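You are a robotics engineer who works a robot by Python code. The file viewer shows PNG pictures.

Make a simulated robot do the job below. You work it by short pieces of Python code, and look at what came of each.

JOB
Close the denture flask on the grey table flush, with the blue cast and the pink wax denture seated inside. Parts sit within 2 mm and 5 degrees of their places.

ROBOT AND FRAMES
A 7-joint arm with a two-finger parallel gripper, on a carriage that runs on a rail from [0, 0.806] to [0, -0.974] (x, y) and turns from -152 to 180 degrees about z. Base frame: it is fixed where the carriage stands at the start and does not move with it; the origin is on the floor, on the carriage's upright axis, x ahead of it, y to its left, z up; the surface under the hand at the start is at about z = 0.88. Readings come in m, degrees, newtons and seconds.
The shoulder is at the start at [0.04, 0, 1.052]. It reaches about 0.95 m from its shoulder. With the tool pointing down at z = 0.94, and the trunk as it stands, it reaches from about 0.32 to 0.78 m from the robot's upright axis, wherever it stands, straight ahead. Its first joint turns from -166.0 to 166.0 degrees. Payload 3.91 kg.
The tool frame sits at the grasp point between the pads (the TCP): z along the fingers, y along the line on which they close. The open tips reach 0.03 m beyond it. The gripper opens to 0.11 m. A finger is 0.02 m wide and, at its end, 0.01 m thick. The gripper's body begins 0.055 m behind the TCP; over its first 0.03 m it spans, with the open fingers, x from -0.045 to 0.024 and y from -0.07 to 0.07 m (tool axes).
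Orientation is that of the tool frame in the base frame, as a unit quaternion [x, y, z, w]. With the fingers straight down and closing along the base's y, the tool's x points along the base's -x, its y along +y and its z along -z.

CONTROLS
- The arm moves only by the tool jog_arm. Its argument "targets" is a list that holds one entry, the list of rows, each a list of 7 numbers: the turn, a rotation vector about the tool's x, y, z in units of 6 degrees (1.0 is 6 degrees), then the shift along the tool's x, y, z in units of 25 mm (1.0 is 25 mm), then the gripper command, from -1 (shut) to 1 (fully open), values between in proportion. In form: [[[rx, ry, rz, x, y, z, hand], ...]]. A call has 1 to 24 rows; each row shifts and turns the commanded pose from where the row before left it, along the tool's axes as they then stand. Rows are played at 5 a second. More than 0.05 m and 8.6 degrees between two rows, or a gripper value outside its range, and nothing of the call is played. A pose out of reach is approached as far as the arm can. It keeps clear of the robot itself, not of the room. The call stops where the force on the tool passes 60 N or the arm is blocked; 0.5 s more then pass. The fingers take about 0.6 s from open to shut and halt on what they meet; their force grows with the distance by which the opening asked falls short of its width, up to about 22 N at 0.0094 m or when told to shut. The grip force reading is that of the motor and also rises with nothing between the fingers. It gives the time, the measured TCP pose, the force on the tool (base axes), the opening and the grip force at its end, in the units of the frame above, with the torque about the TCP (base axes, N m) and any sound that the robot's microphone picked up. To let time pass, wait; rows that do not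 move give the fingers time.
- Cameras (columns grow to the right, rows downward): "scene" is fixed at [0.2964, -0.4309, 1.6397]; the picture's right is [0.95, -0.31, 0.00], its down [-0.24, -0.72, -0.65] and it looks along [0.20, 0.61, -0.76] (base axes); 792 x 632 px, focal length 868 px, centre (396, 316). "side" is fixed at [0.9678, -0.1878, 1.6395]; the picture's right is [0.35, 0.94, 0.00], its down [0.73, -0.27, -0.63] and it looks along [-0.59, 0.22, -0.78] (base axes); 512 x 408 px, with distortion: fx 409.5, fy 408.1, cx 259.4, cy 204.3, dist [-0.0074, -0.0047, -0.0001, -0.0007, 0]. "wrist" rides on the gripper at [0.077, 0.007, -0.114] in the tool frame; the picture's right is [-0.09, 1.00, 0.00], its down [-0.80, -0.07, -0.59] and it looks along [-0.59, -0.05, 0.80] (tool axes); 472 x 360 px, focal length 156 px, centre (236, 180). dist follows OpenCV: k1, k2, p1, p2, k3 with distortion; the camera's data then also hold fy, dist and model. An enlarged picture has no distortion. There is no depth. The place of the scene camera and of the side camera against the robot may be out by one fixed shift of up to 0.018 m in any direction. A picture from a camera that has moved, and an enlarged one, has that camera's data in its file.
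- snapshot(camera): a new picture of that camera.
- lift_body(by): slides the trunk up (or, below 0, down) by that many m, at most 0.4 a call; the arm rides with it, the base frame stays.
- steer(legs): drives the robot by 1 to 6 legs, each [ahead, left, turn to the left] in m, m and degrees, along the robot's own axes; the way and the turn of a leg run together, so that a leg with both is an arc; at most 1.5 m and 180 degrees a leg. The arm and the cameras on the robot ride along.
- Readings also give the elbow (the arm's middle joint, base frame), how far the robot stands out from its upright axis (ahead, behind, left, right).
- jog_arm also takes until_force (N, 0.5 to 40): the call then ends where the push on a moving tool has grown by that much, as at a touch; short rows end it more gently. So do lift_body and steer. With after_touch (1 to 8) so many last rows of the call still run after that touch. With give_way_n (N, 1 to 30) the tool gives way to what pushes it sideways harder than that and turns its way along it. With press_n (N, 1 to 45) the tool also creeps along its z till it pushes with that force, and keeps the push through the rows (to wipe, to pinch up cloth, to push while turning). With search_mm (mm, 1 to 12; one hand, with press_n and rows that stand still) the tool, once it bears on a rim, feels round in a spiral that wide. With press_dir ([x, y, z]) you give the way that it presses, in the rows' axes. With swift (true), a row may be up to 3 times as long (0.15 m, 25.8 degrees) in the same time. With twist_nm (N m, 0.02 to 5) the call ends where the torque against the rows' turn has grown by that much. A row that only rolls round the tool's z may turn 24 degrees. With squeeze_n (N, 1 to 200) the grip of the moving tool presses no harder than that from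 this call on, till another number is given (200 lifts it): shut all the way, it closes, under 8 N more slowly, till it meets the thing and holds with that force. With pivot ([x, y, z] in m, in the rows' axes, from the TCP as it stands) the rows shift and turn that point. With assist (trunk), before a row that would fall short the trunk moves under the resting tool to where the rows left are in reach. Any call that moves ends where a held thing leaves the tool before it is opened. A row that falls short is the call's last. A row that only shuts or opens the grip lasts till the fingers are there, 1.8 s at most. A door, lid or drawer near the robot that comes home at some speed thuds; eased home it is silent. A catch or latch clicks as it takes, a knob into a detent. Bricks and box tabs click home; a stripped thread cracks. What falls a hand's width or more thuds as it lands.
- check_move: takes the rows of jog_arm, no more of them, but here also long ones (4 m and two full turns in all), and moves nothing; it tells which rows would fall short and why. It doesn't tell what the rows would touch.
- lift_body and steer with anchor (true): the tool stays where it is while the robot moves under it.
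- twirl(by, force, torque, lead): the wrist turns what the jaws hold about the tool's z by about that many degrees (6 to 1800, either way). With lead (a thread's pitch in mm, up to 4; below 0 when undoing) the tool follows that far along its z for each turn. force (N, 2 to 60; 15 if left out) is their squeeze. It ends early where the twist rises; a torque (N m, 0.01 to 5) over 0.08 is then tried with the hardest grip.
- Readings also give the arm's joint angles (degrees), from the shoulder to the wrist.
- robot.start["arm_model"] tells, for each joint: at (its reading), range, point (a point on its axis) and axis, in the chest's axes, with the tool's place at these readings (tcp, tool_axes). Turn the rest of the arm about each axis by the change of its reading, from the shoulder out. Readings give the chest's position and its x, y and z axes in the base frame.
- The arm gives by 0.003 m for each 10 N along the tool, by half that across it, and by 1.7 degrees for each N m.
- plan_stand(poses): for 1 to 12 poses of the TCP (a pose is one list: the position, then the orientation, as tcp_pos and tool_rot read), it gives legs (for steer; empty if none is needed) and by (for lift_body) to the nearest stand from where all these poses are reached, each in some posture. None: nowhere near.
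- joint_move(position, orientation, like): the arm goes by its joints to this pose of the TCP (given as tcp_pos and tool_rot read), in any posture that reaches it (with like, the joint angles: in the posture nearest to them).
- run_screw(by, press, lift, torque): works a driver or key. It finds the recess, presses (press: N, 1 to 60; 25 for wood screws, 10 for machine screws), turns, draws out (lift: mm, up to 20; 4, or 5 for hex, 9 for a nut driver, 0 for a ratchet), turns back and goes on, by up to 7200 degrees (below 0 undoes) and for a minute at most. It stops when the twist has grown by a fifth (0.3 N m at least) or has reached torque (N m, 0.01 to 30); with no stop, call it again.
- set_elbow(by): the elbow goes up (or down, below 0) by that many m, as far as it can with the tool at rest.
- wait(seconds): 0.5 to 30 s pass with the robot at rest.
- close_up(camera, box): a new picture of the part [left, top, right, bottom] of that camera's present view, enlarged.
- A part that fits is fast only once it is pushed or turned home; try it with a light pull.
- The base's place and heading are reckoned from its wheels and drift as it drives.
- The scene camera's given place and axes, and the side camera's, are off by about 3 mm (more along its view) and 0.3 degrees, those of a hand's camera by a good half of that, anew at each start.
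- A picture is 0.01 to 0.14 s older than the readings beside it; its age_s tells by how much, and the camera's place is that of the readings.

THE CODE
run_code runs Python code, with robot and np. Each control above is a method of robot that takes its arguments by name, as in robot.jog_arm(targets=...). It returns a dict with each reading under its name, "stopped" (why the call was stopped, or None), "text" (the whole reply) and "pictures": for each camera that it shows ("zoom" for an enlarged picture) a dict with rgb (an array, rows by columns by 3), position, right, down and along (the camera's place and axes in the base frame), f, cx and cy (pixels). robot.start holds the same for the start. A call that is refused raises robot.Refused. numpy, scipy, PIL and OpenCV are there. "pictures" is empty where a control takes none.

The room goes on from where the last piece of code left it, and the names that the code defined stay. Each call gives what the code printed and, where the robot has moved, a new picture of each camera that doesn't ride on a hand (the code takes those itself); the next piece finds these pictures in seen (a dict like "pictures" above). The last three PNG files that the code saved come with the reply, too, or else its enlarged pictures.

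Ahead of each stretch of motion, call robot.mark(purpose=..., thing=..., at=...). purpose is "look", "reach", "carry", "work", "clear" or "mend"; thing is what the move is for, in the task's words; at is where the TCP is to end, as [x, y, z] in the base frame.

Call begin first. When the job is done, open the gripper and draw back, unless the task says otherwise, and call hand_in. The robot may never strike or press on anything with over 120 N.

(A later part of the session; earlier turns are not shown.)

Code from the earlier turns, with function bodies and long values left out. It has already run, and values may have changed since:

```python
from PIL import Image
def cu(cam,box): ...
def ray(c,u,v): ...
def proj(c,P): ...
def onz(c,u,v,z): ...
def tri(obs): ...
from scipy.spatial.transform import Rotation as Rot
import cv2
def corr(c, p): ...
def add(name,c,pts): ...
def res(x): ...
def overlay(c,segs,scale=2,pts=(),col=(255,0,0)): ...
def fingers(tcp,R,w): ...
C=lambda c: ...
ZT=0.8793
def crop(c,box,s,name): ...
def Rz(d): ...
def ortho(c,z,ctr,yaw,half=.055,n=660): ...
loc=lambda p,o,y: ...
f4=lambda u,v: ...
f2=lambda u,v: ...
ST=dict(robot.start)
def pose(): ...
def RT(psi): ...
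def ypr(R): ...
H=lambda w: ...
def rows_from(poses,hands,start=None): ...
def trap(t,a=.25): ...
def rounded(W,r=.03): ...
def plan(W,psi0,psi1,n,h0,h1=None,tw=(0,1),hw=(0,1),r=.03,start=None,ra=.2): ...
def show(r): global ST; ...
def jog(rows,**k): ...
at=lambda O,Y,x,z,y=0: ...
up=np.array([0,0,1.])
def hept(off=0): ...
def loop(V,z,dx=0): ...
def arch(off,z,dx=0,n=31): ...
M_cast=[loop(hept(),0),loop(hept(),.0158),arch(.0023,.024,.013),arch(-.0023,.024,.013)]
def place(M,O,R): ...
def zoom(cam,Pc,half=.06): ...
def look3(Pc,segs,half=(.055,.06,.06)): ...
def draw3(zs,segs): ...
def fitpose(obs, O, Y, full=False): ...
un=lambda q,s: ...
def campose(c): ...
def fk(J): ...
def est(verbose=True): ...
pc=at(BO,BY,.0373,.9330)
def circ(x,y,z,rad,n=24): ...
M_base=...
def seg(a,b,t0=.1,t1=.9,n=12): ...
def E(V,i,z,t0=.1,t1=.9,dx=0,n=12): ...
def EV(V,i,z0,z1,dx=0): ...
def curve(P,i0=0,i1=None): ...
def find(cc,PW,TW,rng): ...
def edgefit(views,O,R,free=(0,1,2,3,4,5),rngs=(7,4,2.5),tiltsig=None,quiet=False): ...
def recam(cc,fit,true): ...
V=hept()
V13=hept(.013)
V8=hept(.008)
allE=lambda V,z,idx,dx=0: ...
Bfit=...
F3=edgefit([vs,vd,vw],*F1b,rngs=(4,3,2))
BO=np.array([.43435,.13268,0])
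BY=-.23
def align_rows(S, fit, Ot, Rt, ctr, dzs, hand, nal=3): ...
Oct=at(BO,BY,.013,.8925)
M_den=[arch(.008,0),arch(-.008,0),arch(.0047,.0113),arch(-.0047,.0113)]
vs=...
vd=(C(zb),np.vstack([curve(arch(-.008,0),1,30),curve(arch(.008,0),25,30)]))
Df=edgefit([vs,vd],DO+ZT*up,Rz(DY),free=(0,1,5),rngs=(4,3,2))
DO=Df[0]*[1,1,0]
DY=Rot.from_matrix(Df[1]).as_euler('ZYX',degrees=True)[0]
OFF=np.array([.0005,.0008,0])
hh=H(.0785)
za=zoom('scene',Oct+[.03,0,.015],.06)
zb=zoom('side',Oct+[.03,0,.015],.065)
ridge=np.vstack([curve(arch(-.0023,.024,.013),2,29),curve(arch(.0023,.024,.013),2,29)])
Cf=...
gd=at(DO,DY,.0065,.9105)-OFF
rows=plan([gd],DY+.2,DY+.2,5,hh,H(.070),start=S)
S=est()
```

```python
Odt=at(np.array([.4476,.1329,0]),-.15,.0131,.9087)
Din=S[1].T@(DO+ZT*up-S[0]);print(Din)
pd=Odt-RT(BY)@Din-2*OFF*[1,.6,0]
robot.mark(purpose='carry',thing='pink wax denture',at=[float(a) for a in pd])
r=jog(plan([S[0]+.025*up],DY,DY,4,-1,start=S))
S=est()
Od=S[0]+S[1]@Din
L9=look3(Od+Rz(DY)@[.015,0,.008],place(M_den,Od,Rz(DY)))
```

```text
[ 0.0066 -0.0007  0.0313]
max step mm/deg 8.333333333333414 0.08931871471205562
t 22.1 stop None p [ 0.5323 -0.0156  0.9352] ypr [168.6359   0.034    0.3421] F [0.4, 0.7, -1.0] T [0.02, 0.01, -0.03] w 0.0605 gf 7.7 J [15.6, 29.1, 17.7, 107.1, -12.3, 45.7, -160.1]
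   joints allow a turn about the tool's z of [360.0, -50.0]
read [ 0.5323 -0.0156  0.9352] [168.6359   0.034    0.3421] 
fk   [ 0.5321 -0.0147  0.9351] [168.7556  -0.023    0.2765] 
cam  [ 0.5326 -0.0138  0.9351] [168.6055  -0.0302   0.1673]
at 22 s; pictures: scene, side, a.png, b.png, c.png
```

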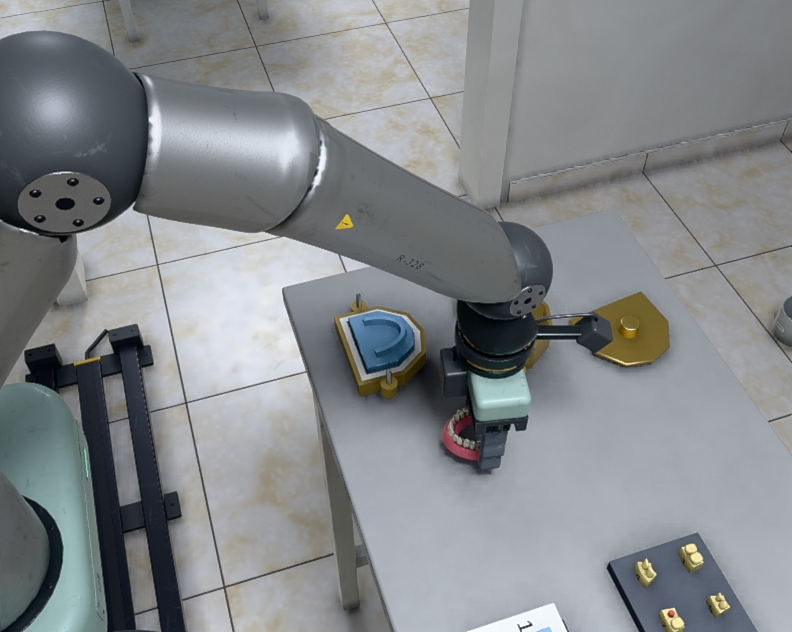

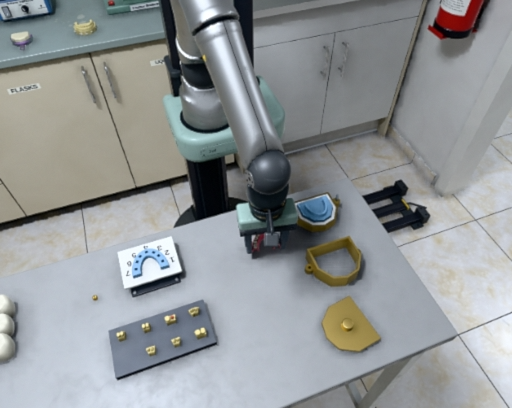

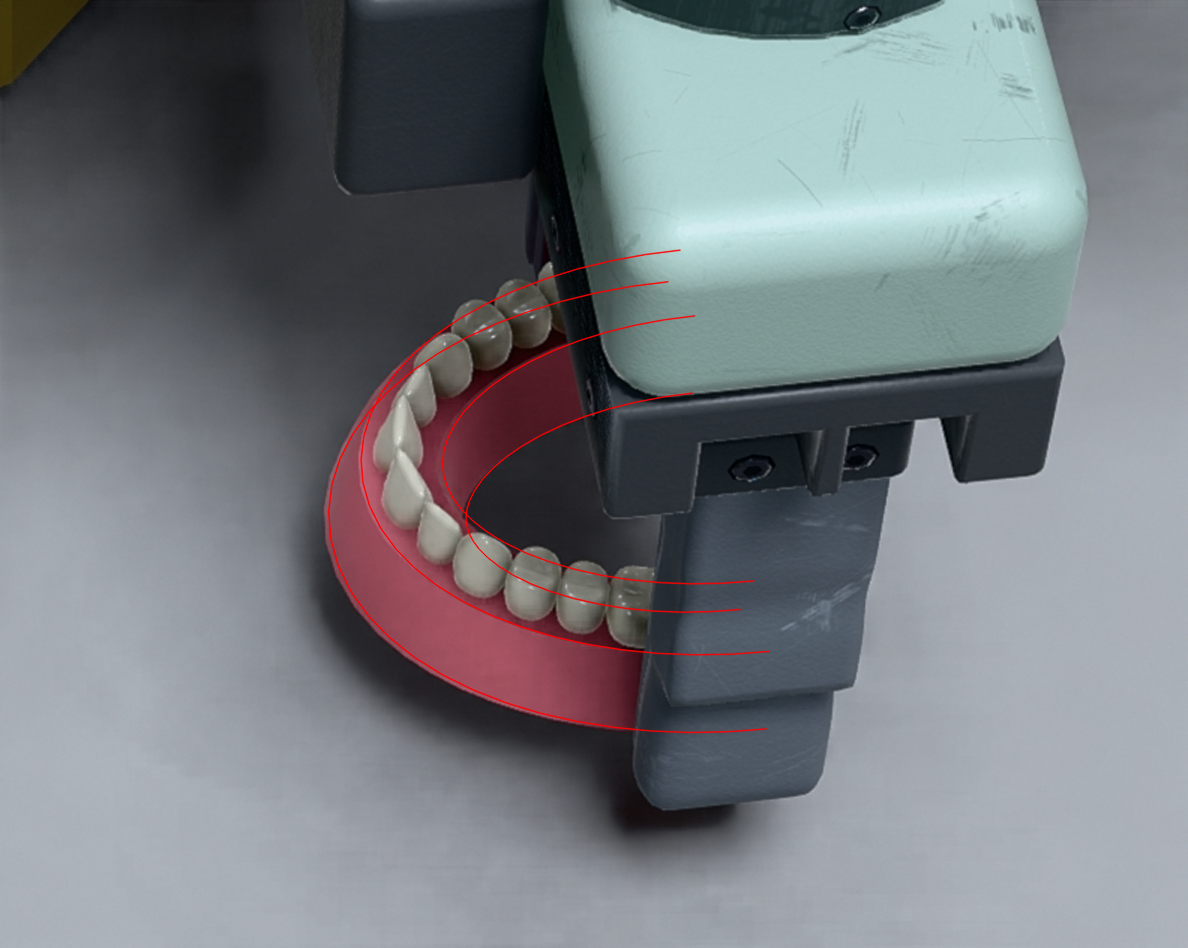

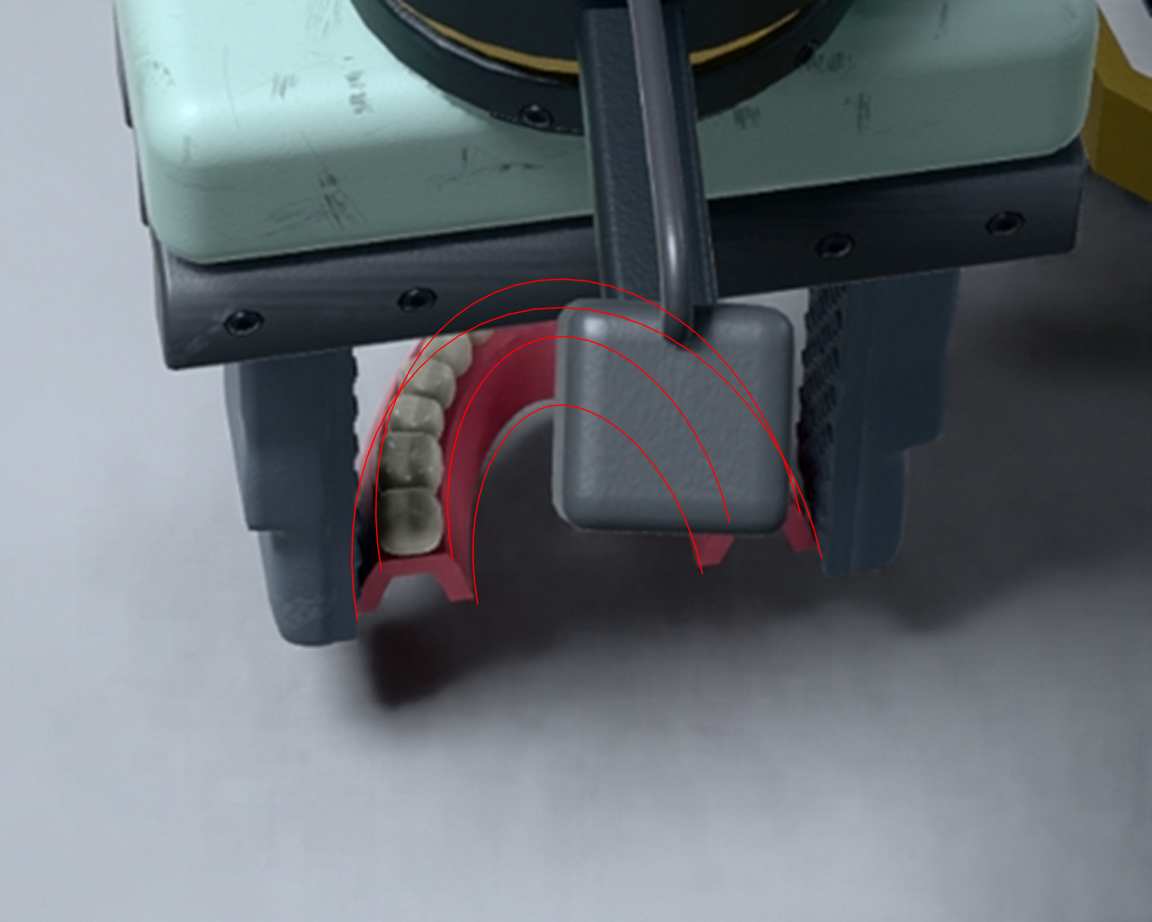

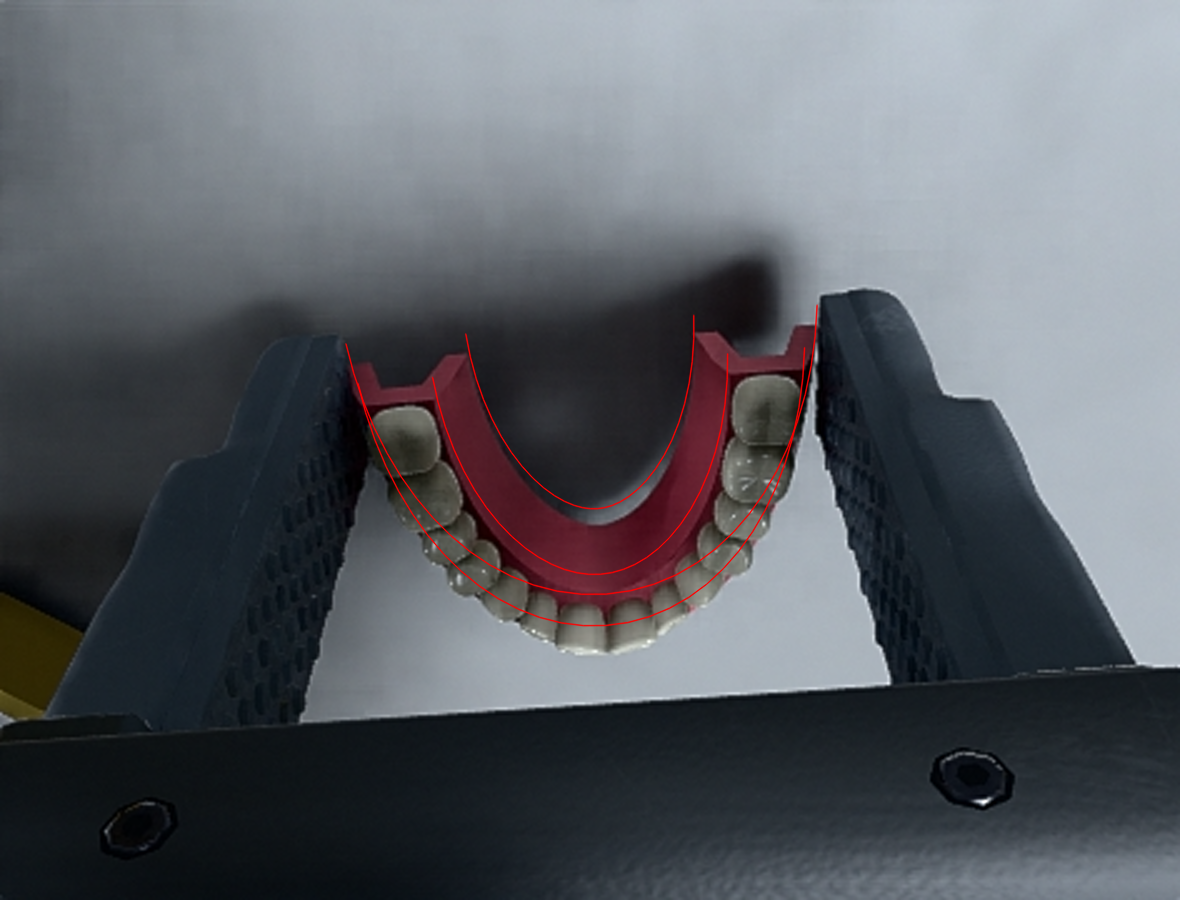

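```python
rows=plan([S[0]+.045*up,pd+.042*up,pd+.016*up],DY,-.15,24,-1,r=.04,start=S,ra=.15)
print(robot.check_move(targets=[rows])['text'])
r=jog(rows)
S=est();print(pd+.016*up)
Od=S[0]+S[1]@Din+2*OFF*[1,.6,0]
L10=look3(Od+[.015,0,-.003],place(M_den,Od,Rz(BY))+place(M_cast[1:2],*Cf))
```

```text
max step mm/deg 11.63391002506295 8.276392709297157
every row is in reach
t 27.2 stop None p [0.4662 0.1319 0.957 ] ypr [-0.4586 -0.1137  0.2296] F [0.2, 0.4, -0.3] T [-0.04, -0.02, 0.01] w 0.0605 gf 8.4 J [-26.6, 20.7, -11.2, 115.6, 6.0, 43.9, 12.2]
   joints allow a turn about the tool's z of [210.0, -240.0]
read [0.4662 0.1319 0.957 ] [-0.4586 -0.1137  0.2296] 
fk   [0.4662 0.1316 0.9564] [-0.3979 -0.2345  0.2961] 
cam  [0.4672 0.1305 0.9577] [-0.4144 -0.3455  0.1517]
[0.4663 0.1325 0.956 ]
at 27 s; pictures: scene, side, a.png, b.png, c.png
```

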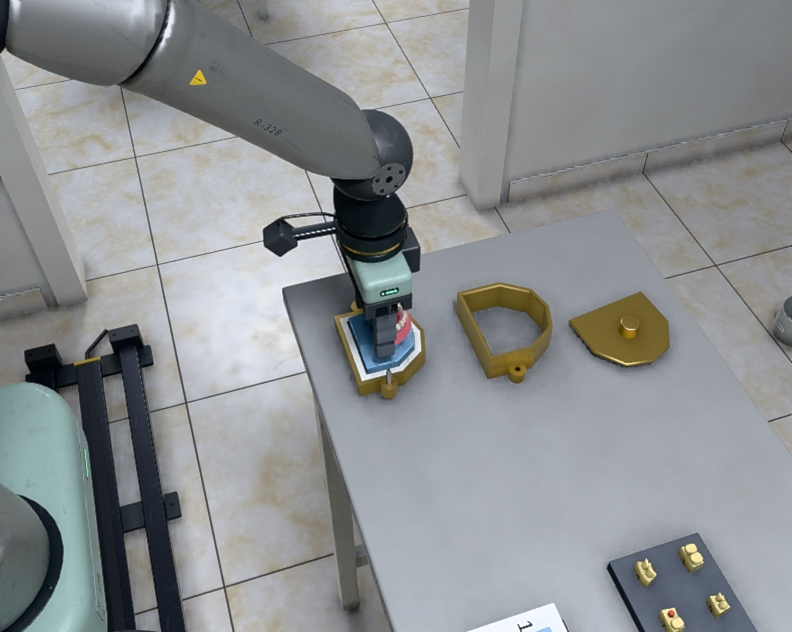

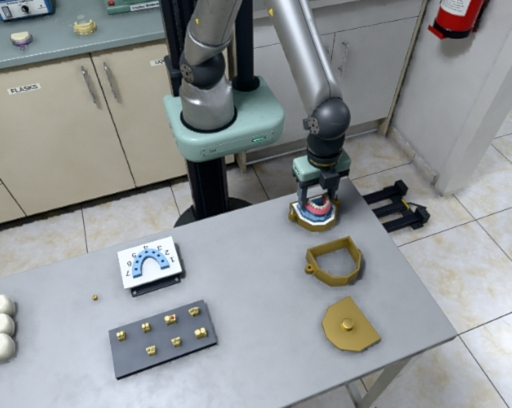

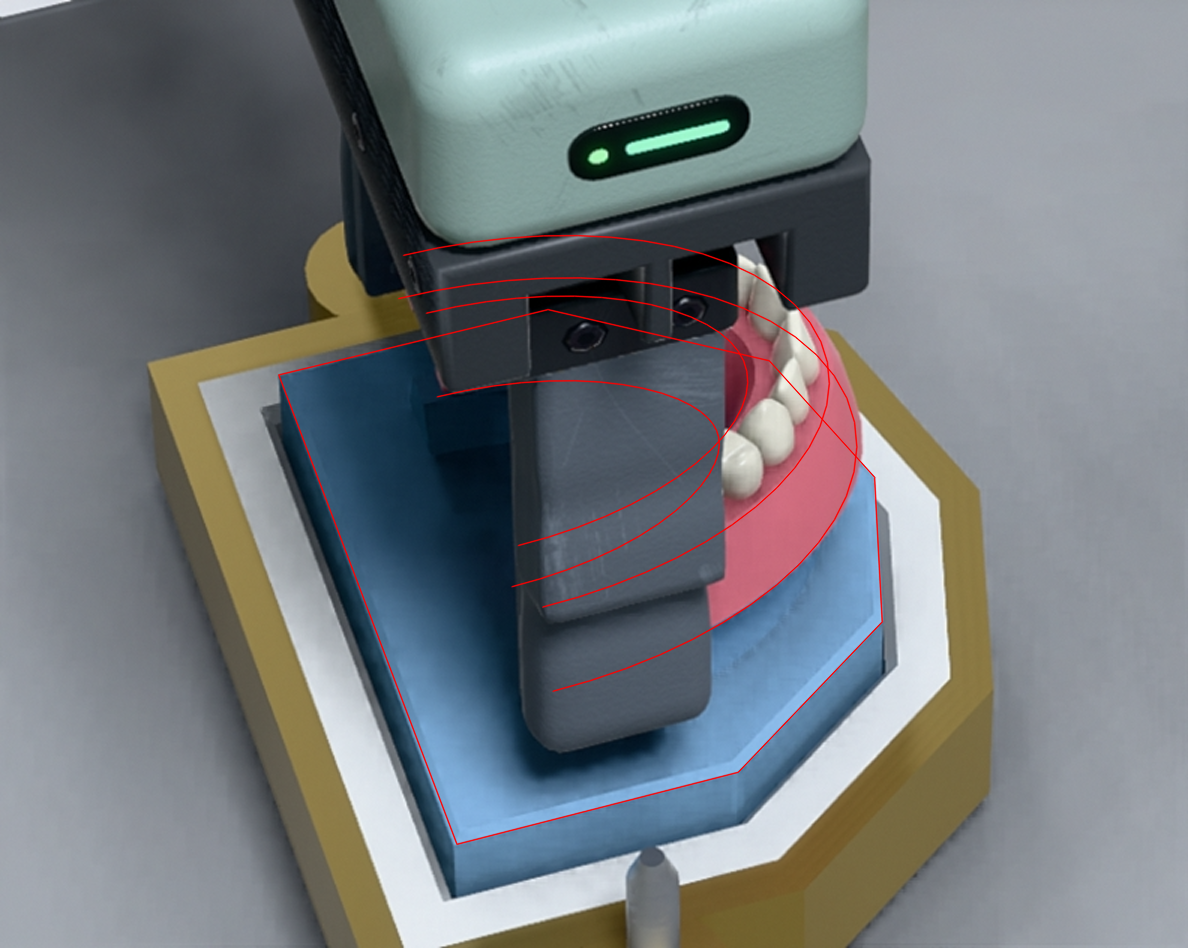

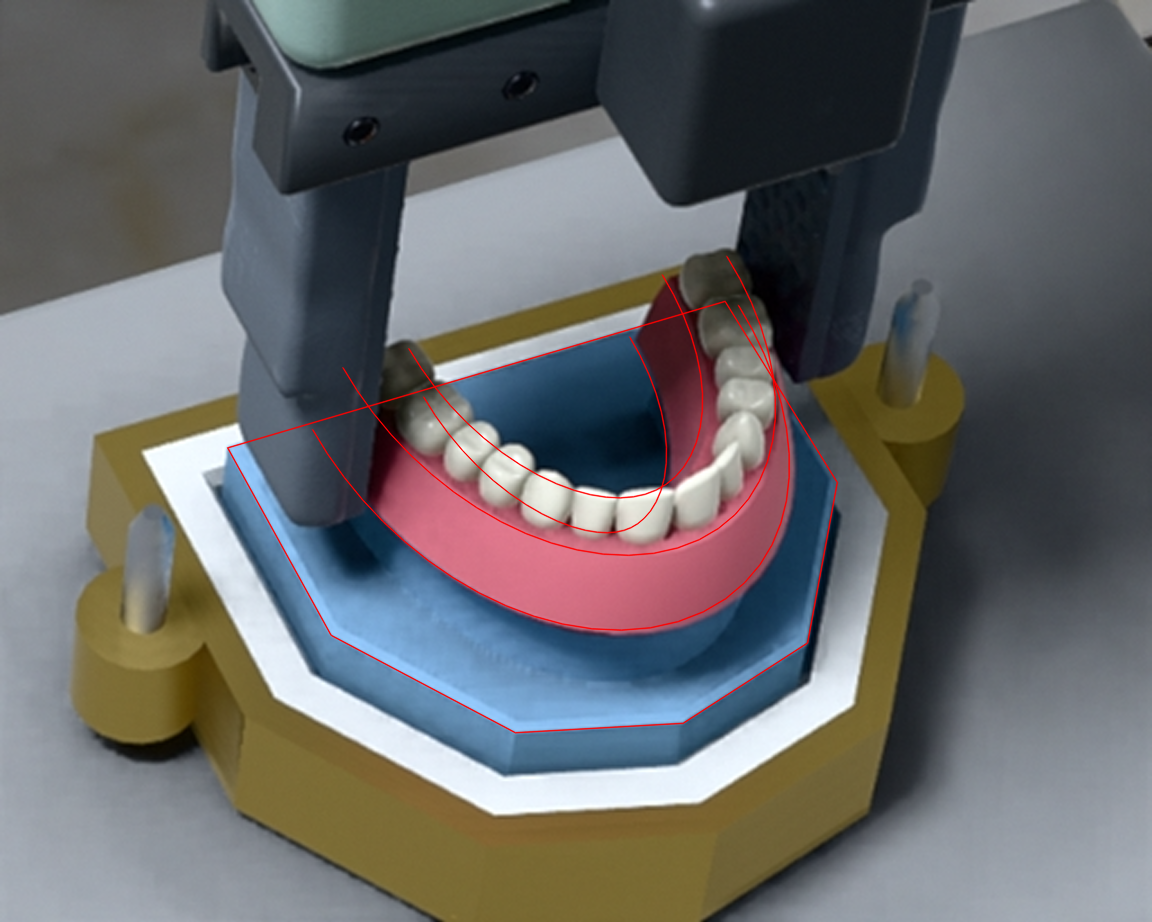

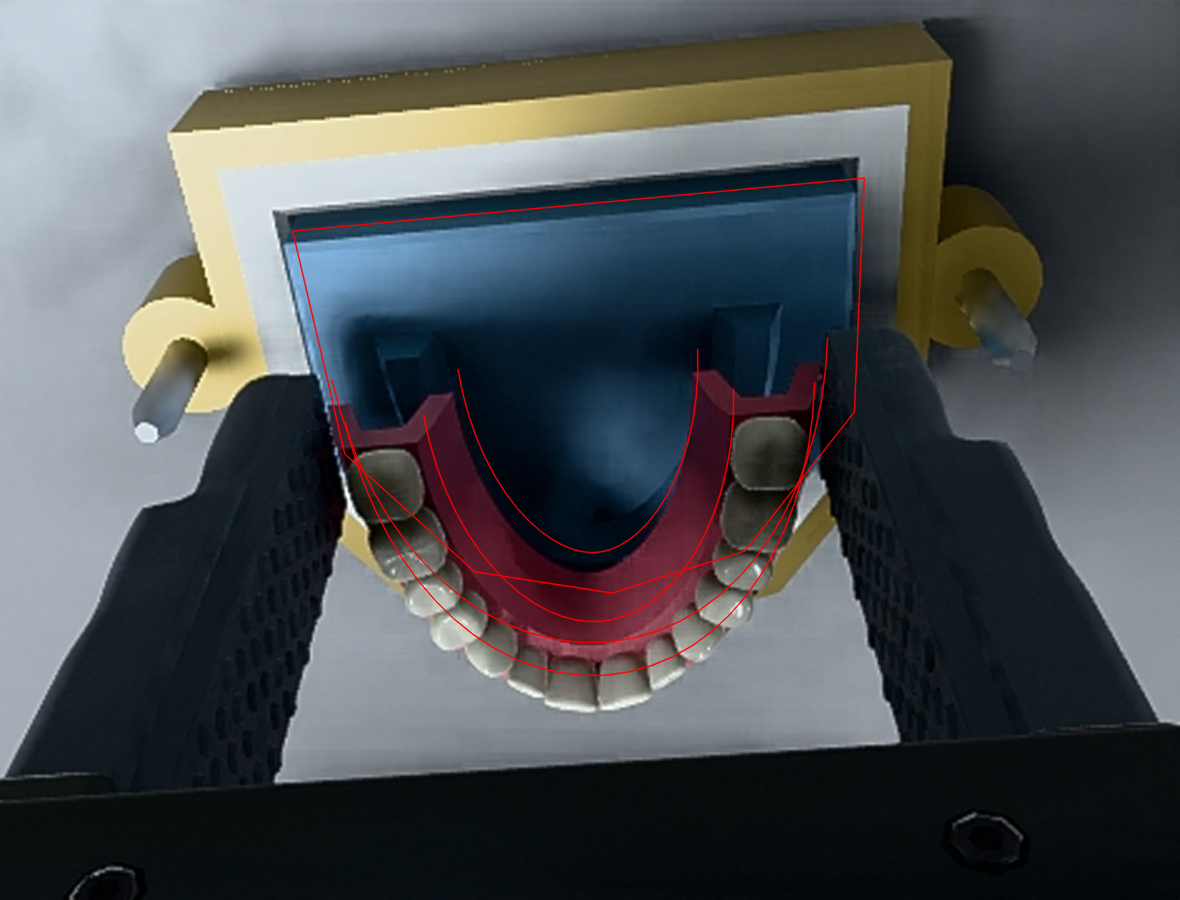

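```python
cs,cd,cw=[C(z) for z in L10]
def pnp(z,obs,O,Y,R):
    f=fitpose([(z,m,un(q,2.5)) for m,q in obs],O,Y,full=True);return f
fb=pnp(L10[2],[((0,-.05,.022),(169,133)),((0,.05,.022),(952,60)),((.005,-.045,.022),(218,171)),((.005,.045,.022),(908,104)),((0,-.05,0),(203,91)),((0,.05,0),(918,22)),((.031,-.056,.044),(147,432)),((.031,.056,.044),(1018,359))],Bfit[0],BY,None)
fb=edgefit([(cw,np.vstack([E(V8,6,.022,dx=.013),E(V13,6,.022,dx=.013),E(V13,6,0,dx=.013),E(V8,0,.022,.05,.6,dx=.013),E(V8,5,.022,.4,.95,dx=.013),curve(circ(.031,-.056,.022,.009),14,22),curve(circ(.031,.056,.022,.009),4,11)]))],*fb,rngs=(3,2))
cw2=recam(cw,fb,Bfit)
vs=(cs,np.vstack([curve(arch(.008,0,n=61),9,34)]))
vd=(cd,np.vstack([curve(arch(.008,0,n=61),7,44),curve(arch(-.008,0,n=61),42,60)]))
ends=np.vstack([seg((0,s*.0305,0),(0,s*.028,0),n=3) for s in(-1,1)]+[seg((0,s*.0155,0),(0,s*.018,0),n=3) for s in(-1,1)])
vw=(cw2,np.vstack([curve(arch(-.008,0,n=61),1,60),ends]))
G1=edgefit([vs,vd],Od,Rz(BY),free=(0,1,2,5),rngs=(5,3,2))
G2=edgefit([vs,vd,vw],*G1,free=(0,1,2,5),rngs=(4,3,2))
G3=edgefit([vs,vd,vw],*G1,rngs=(4,3,2))
G4=edgefit([vw],*G1,free=(0,1,5),rngs=(4,3,2))
print(Odt)
def ov2(cc,segs,scale):
    im=cv2.resize(cc['rgb'],None,fx=scale,fy=scale,interpolation=cv2.INTER_CUBIC)
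    for Sg in segs:
        q=(proj(cc,np.array(Sg))+.5)*scale-.5
        cv2.polylines(im,[np.round(q*16).astype(np.int32)],False,(0,255,0),1,cv2.LINE_AA,4)
    return Image.fromarray(im)
ov2(cw2,place(M_den,*G2)+place(M_cast[1:],*Cf)+place(M_base,*Bfit),2.5).save('c.png')
```

```text
fit [0.4362 0.1314 0.8806] [-0.253  -0.9209  0.0668] res [ 0.   0.8 -0.4  0.1 -0.5 -0.4  0.1  0.4  2.2 -0.6 -1.9 -0.4 -0.3 -0.   1.5  0.1]
edgefit [0.436  0.1313 0.8807] [-0.3507 -0.9611 -0.2322] n 74 med 0.1
edgefit [0.4618 0.132  0.9257] [0.3567 0.     0.    ] n 75 med 0.22
edgefit [0.4618 0.1321 0.9257] [0.3559 0.     0.    ] n 141 med 0.19
edgefit [0.4618 0.1321 0.9257] [ 0.2465  0.1421 -0.3366] n 143 med 0.17
edgefit [0.4618 0.1321 0.9257] [-0.0813  0.      0.    ] n 65 med 0.14
[0.4607 0.1329 0.9087]
at 27 s; pictures: c.png
```

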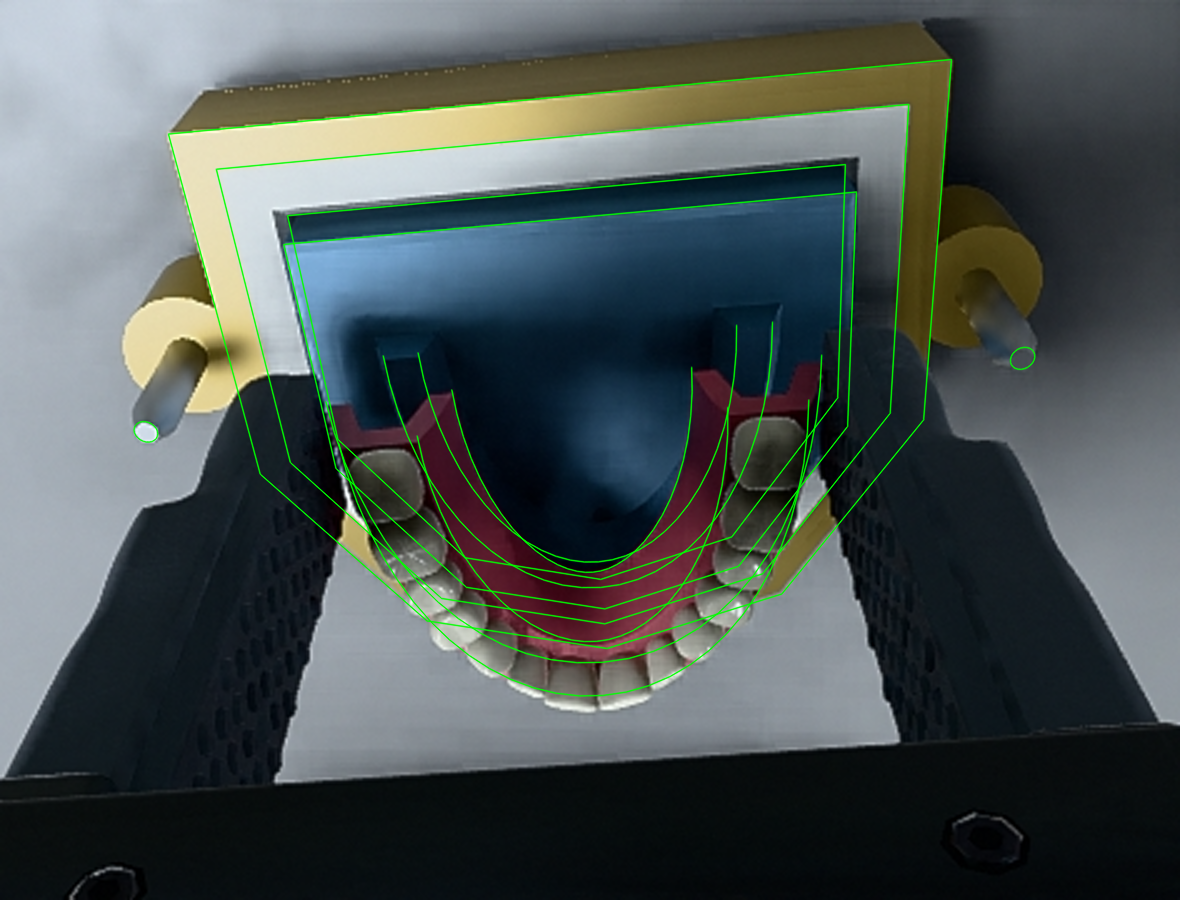

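```python
Gf=(G3[0],Rot.from_euler('ZYX',[.15,0,-.15],degrees=True).as_matrix())
rows=align_rows(S,Gf,Odt,Rz(-.15),np.array([.018,0,0]),[2,3,3,2.5,2,1.5,1.2,1,.8,.6,.5,.5,.4],-1)
r=jog(rows,until_force=4)
S=est()
L11=look3(Odt+[.015,0,.003],place(M_den,Odt,Rz(-.15))+place(M_cast[1:2],*Cf))
cs,cd,cw=[C(z) for z in L11]
G1=edgefit([(cs,vs[1]),(cd,vd[1])],Odt,Rz(BY),free=(0,1,2,5),rngs=(5,3,2))
```

```text
corr mm [ -1.1358   0.7155 -17.0152] deg [ 0.15 -0.   -0.3 ]
t 30.4 stop stopped in row 13: the force on the tool changed by as much as was asked; the commanded pose now lies on the row's line, as far along as the tool got p [0.4657 0.1323 0.9406] ypr [-0.8026 -0.2276  0.2308] F [0.3, -0.7, 0.3] T [0.0, -0.02, 0.01] w 0.0605 gf 8.6 J [-26.4, 22.3, -10.9, 116.5, 6.6, 41.5, 12.2]
   joints allow a turn about the tool's z of [210.0, -240.0]
   stopped in row 13 the force on the tool changed by as much as was asked; the commanded pose now lies on the row's line, as far along as the tool got
read [0.4657 0.1323 0.9406] [-0.8026 -0.2276  0.2308] 
fk   [0.4648 0.132  0.9397] [-0.8319 -0.1582  0.3113] 
cam  [0.4659 0.1316 0.9403] [-0.8503 -0.2543  0.1368]
edgefit [0.4609 0.1328 0.9096] [-0.1107  0.      0.    ] n 78 med 0.05
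at 30 s; pictures: scene, side, a.png, b.png, c.png
```

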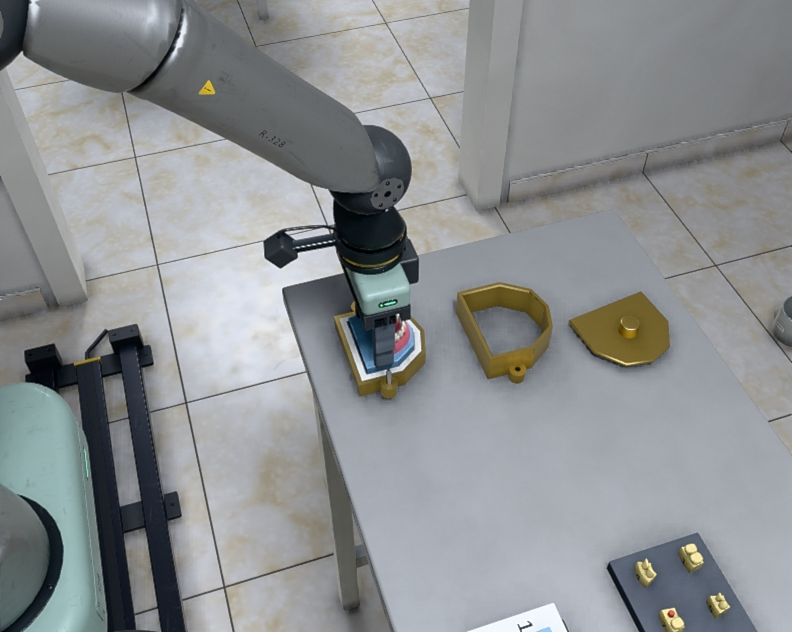

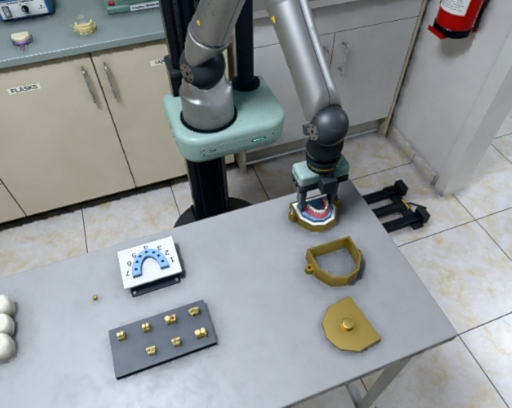

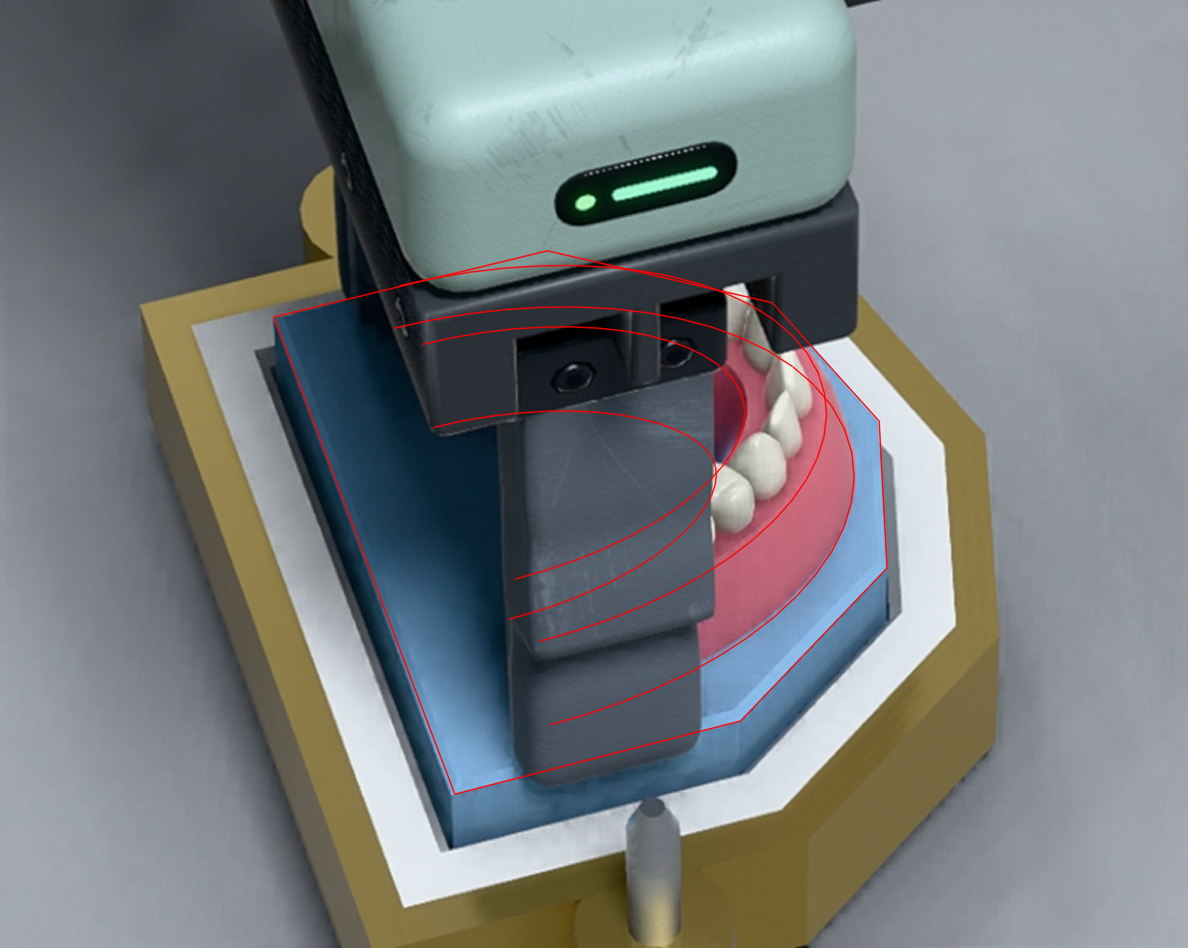

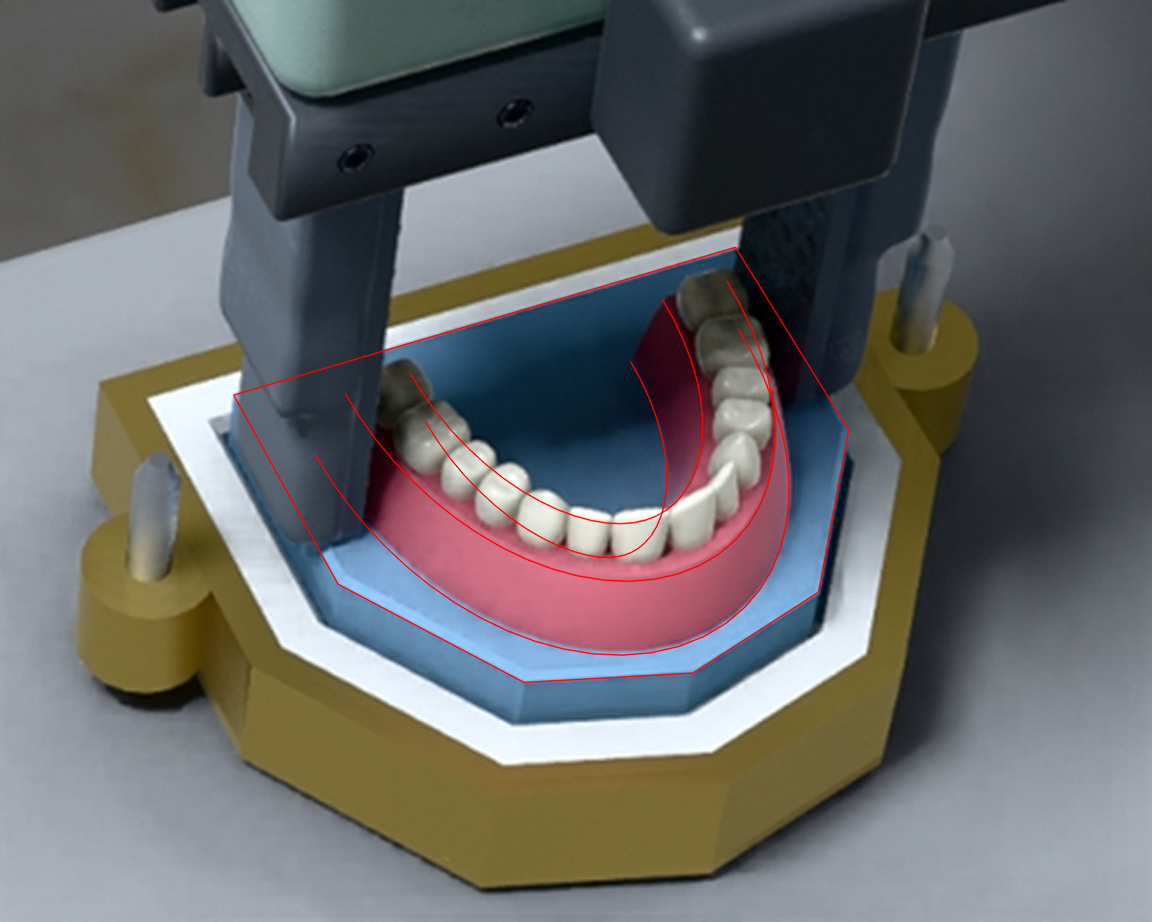

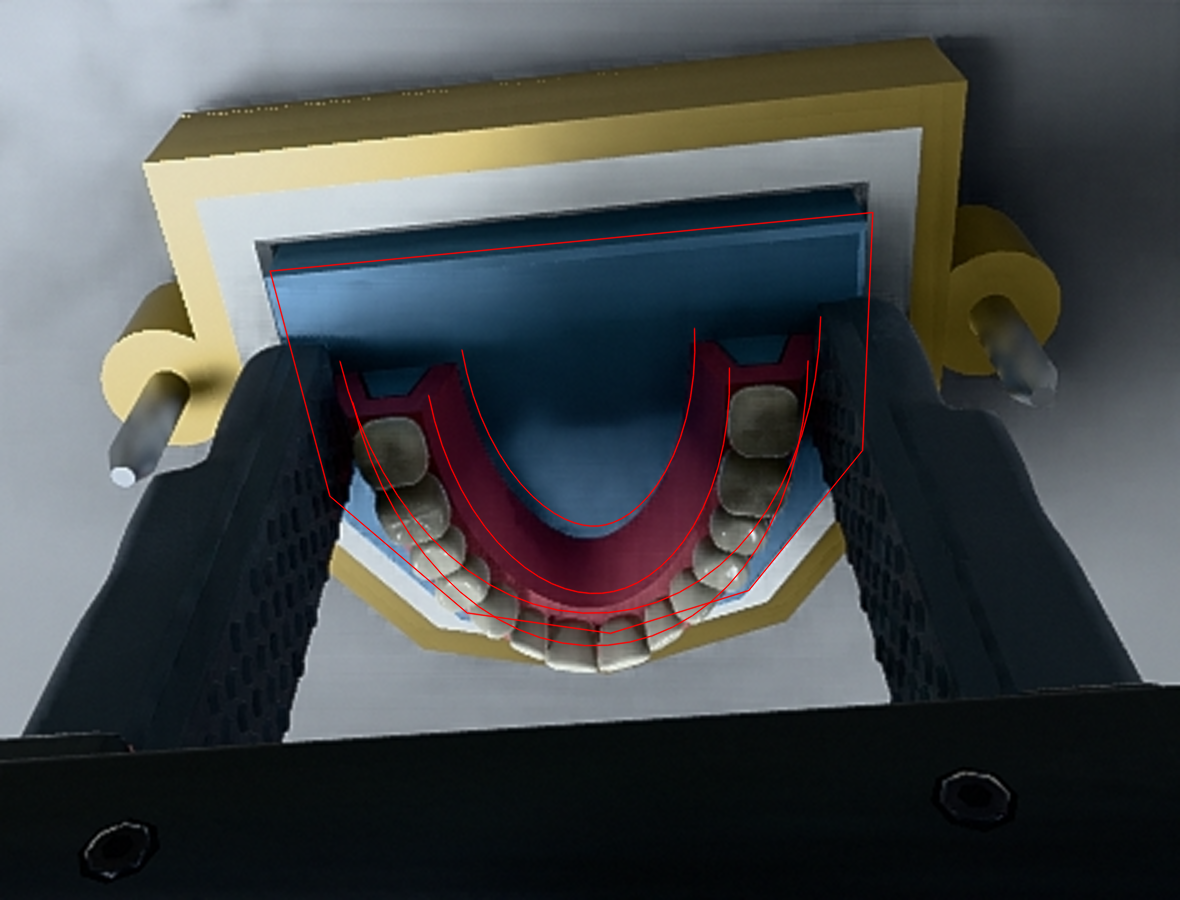

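```python
M_ring=[loop(V13,0,.013),loop(V13,.036,.013),circ(.031,.056,.0143,.0034),circ(.031,-.056,.0143,.0034)]
RO=np.array([.5728,.1124,ZT])
za=zoom('scene',RO+[.04,0,.018],.07);zb=zoom('side',RO+[.04,0,.018],.075)
ring_s=np.vstack([allE(V13,.036,[0,1,2],.013),E(V13,6,0,dx=.013),E(V13,4,0,dx=.013),E(V13,5,0,.6,.95,dx=.013),EV(V13,0,0,.036,.013)])
ring_d=np.vstack([allE(V13,.036,[6],.013),E(V13,0,.036,.05,.6,dx=.013),allE(V13,0,[2,3,4],.013),EV(V13,6,0,.036,.013)])
Rf=edgefit([(C(za),ring_s),(C(zb),ring_d)],RO,Rz(-.3),free=(0,1,2,5),rngs=(4,3,2))
assert np.linalg.norm(Rf[0]-RO)<.0015
RY=Rot.from_matrix(Rf[1]).as_euler('ZYX',degrees=True)[0]
gr=at(Rf[0]*[1,1,0],RY,.037,.9343)-OFF
robot.mark(purpose='clear',thing='pink wax denture',at=[float(a) for a in S[0]+.026*up])
hh=H(.069)
r=jog([[0,0,0,0,0,0,hh]]+plan([S[0]+.026*up],-.8,-.8,3,hh,start=S))
S=est()
robot.mark(purpose='reach',thing='flask ring',at=[float(a) for a in gr])
r=jog(plan([S[0]+.014*up,gr+.046*up,gr+.017*up],-.8,RY,10,hh,1,hw=(0,.6),r=.03,start=S),squeeze_n=200)
S=est();print(gr+.017*up)
L12=look3(gr-.025*up,place(M_ring,*Rf)+fingers(S[0]+OFF,S[1],ST['grip_width']),half=(.075,.08,.08))
```

```text
edgefit [0.5727 0.1123 0.8795] [-0.3273  0.      0.    ] n 143 med 0.25
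max step mm/deg 11.555555555555541 0.13303525097702304
t 31.9 stop None p [0.4654 0.132  0.9674] ypr [-0.8021  0.3438 -0.0024] F [0.3, 0.0, -0.6] T [-0.04, 0.02, 0.01] w 0.0688 gf 0.0 J [-26.9, 19.9, -11.3, 114.9, 5.4, 46.0, 13.2]
   joints allow a turn about the tool's z of [210.0, -240.0]
read [0.4654 0.132  0.9674] [-0.8021  0.3438 -0.0024] 
fk   [0.465  0.1323 0.966 ] [-0.7149  0.3265 -0.0421] 
cam  [0.4657 0.1314 0.968 ] [-0.8032  0.2855 -0.1003]
max step mm/deg 23.121391616899828 0.0674303735731179
t 34.4 stop None p [0.6088 0.1123 0.9521] ypr [-0.4584  0.0009  0.2292] F [-0.6, 0.4, 0.1] T [-0.02, 0.03, 0.01] w 0.1098 gf 0.0 J [-18.0, 38.0, -10.3, 86.8, 7.9, 55.8, 5.8]
   joints allow a turn about the tool's z of [200.0, -220.0]
read [0.6088 0.1123 0.9521] [-0.4584  0.0009  0.2292] 
fk   [0.6096 0.1113 0.9515] [-0.3942 -0.0583  0.2203] 
cam  [0.6106 0.1113 0.9509] [-0.3969  0.0249  0.0357]
[0.6092 0.1113 0.9513]
at 34 s; pictures: scene, side, a.png, b.png, c.png
```

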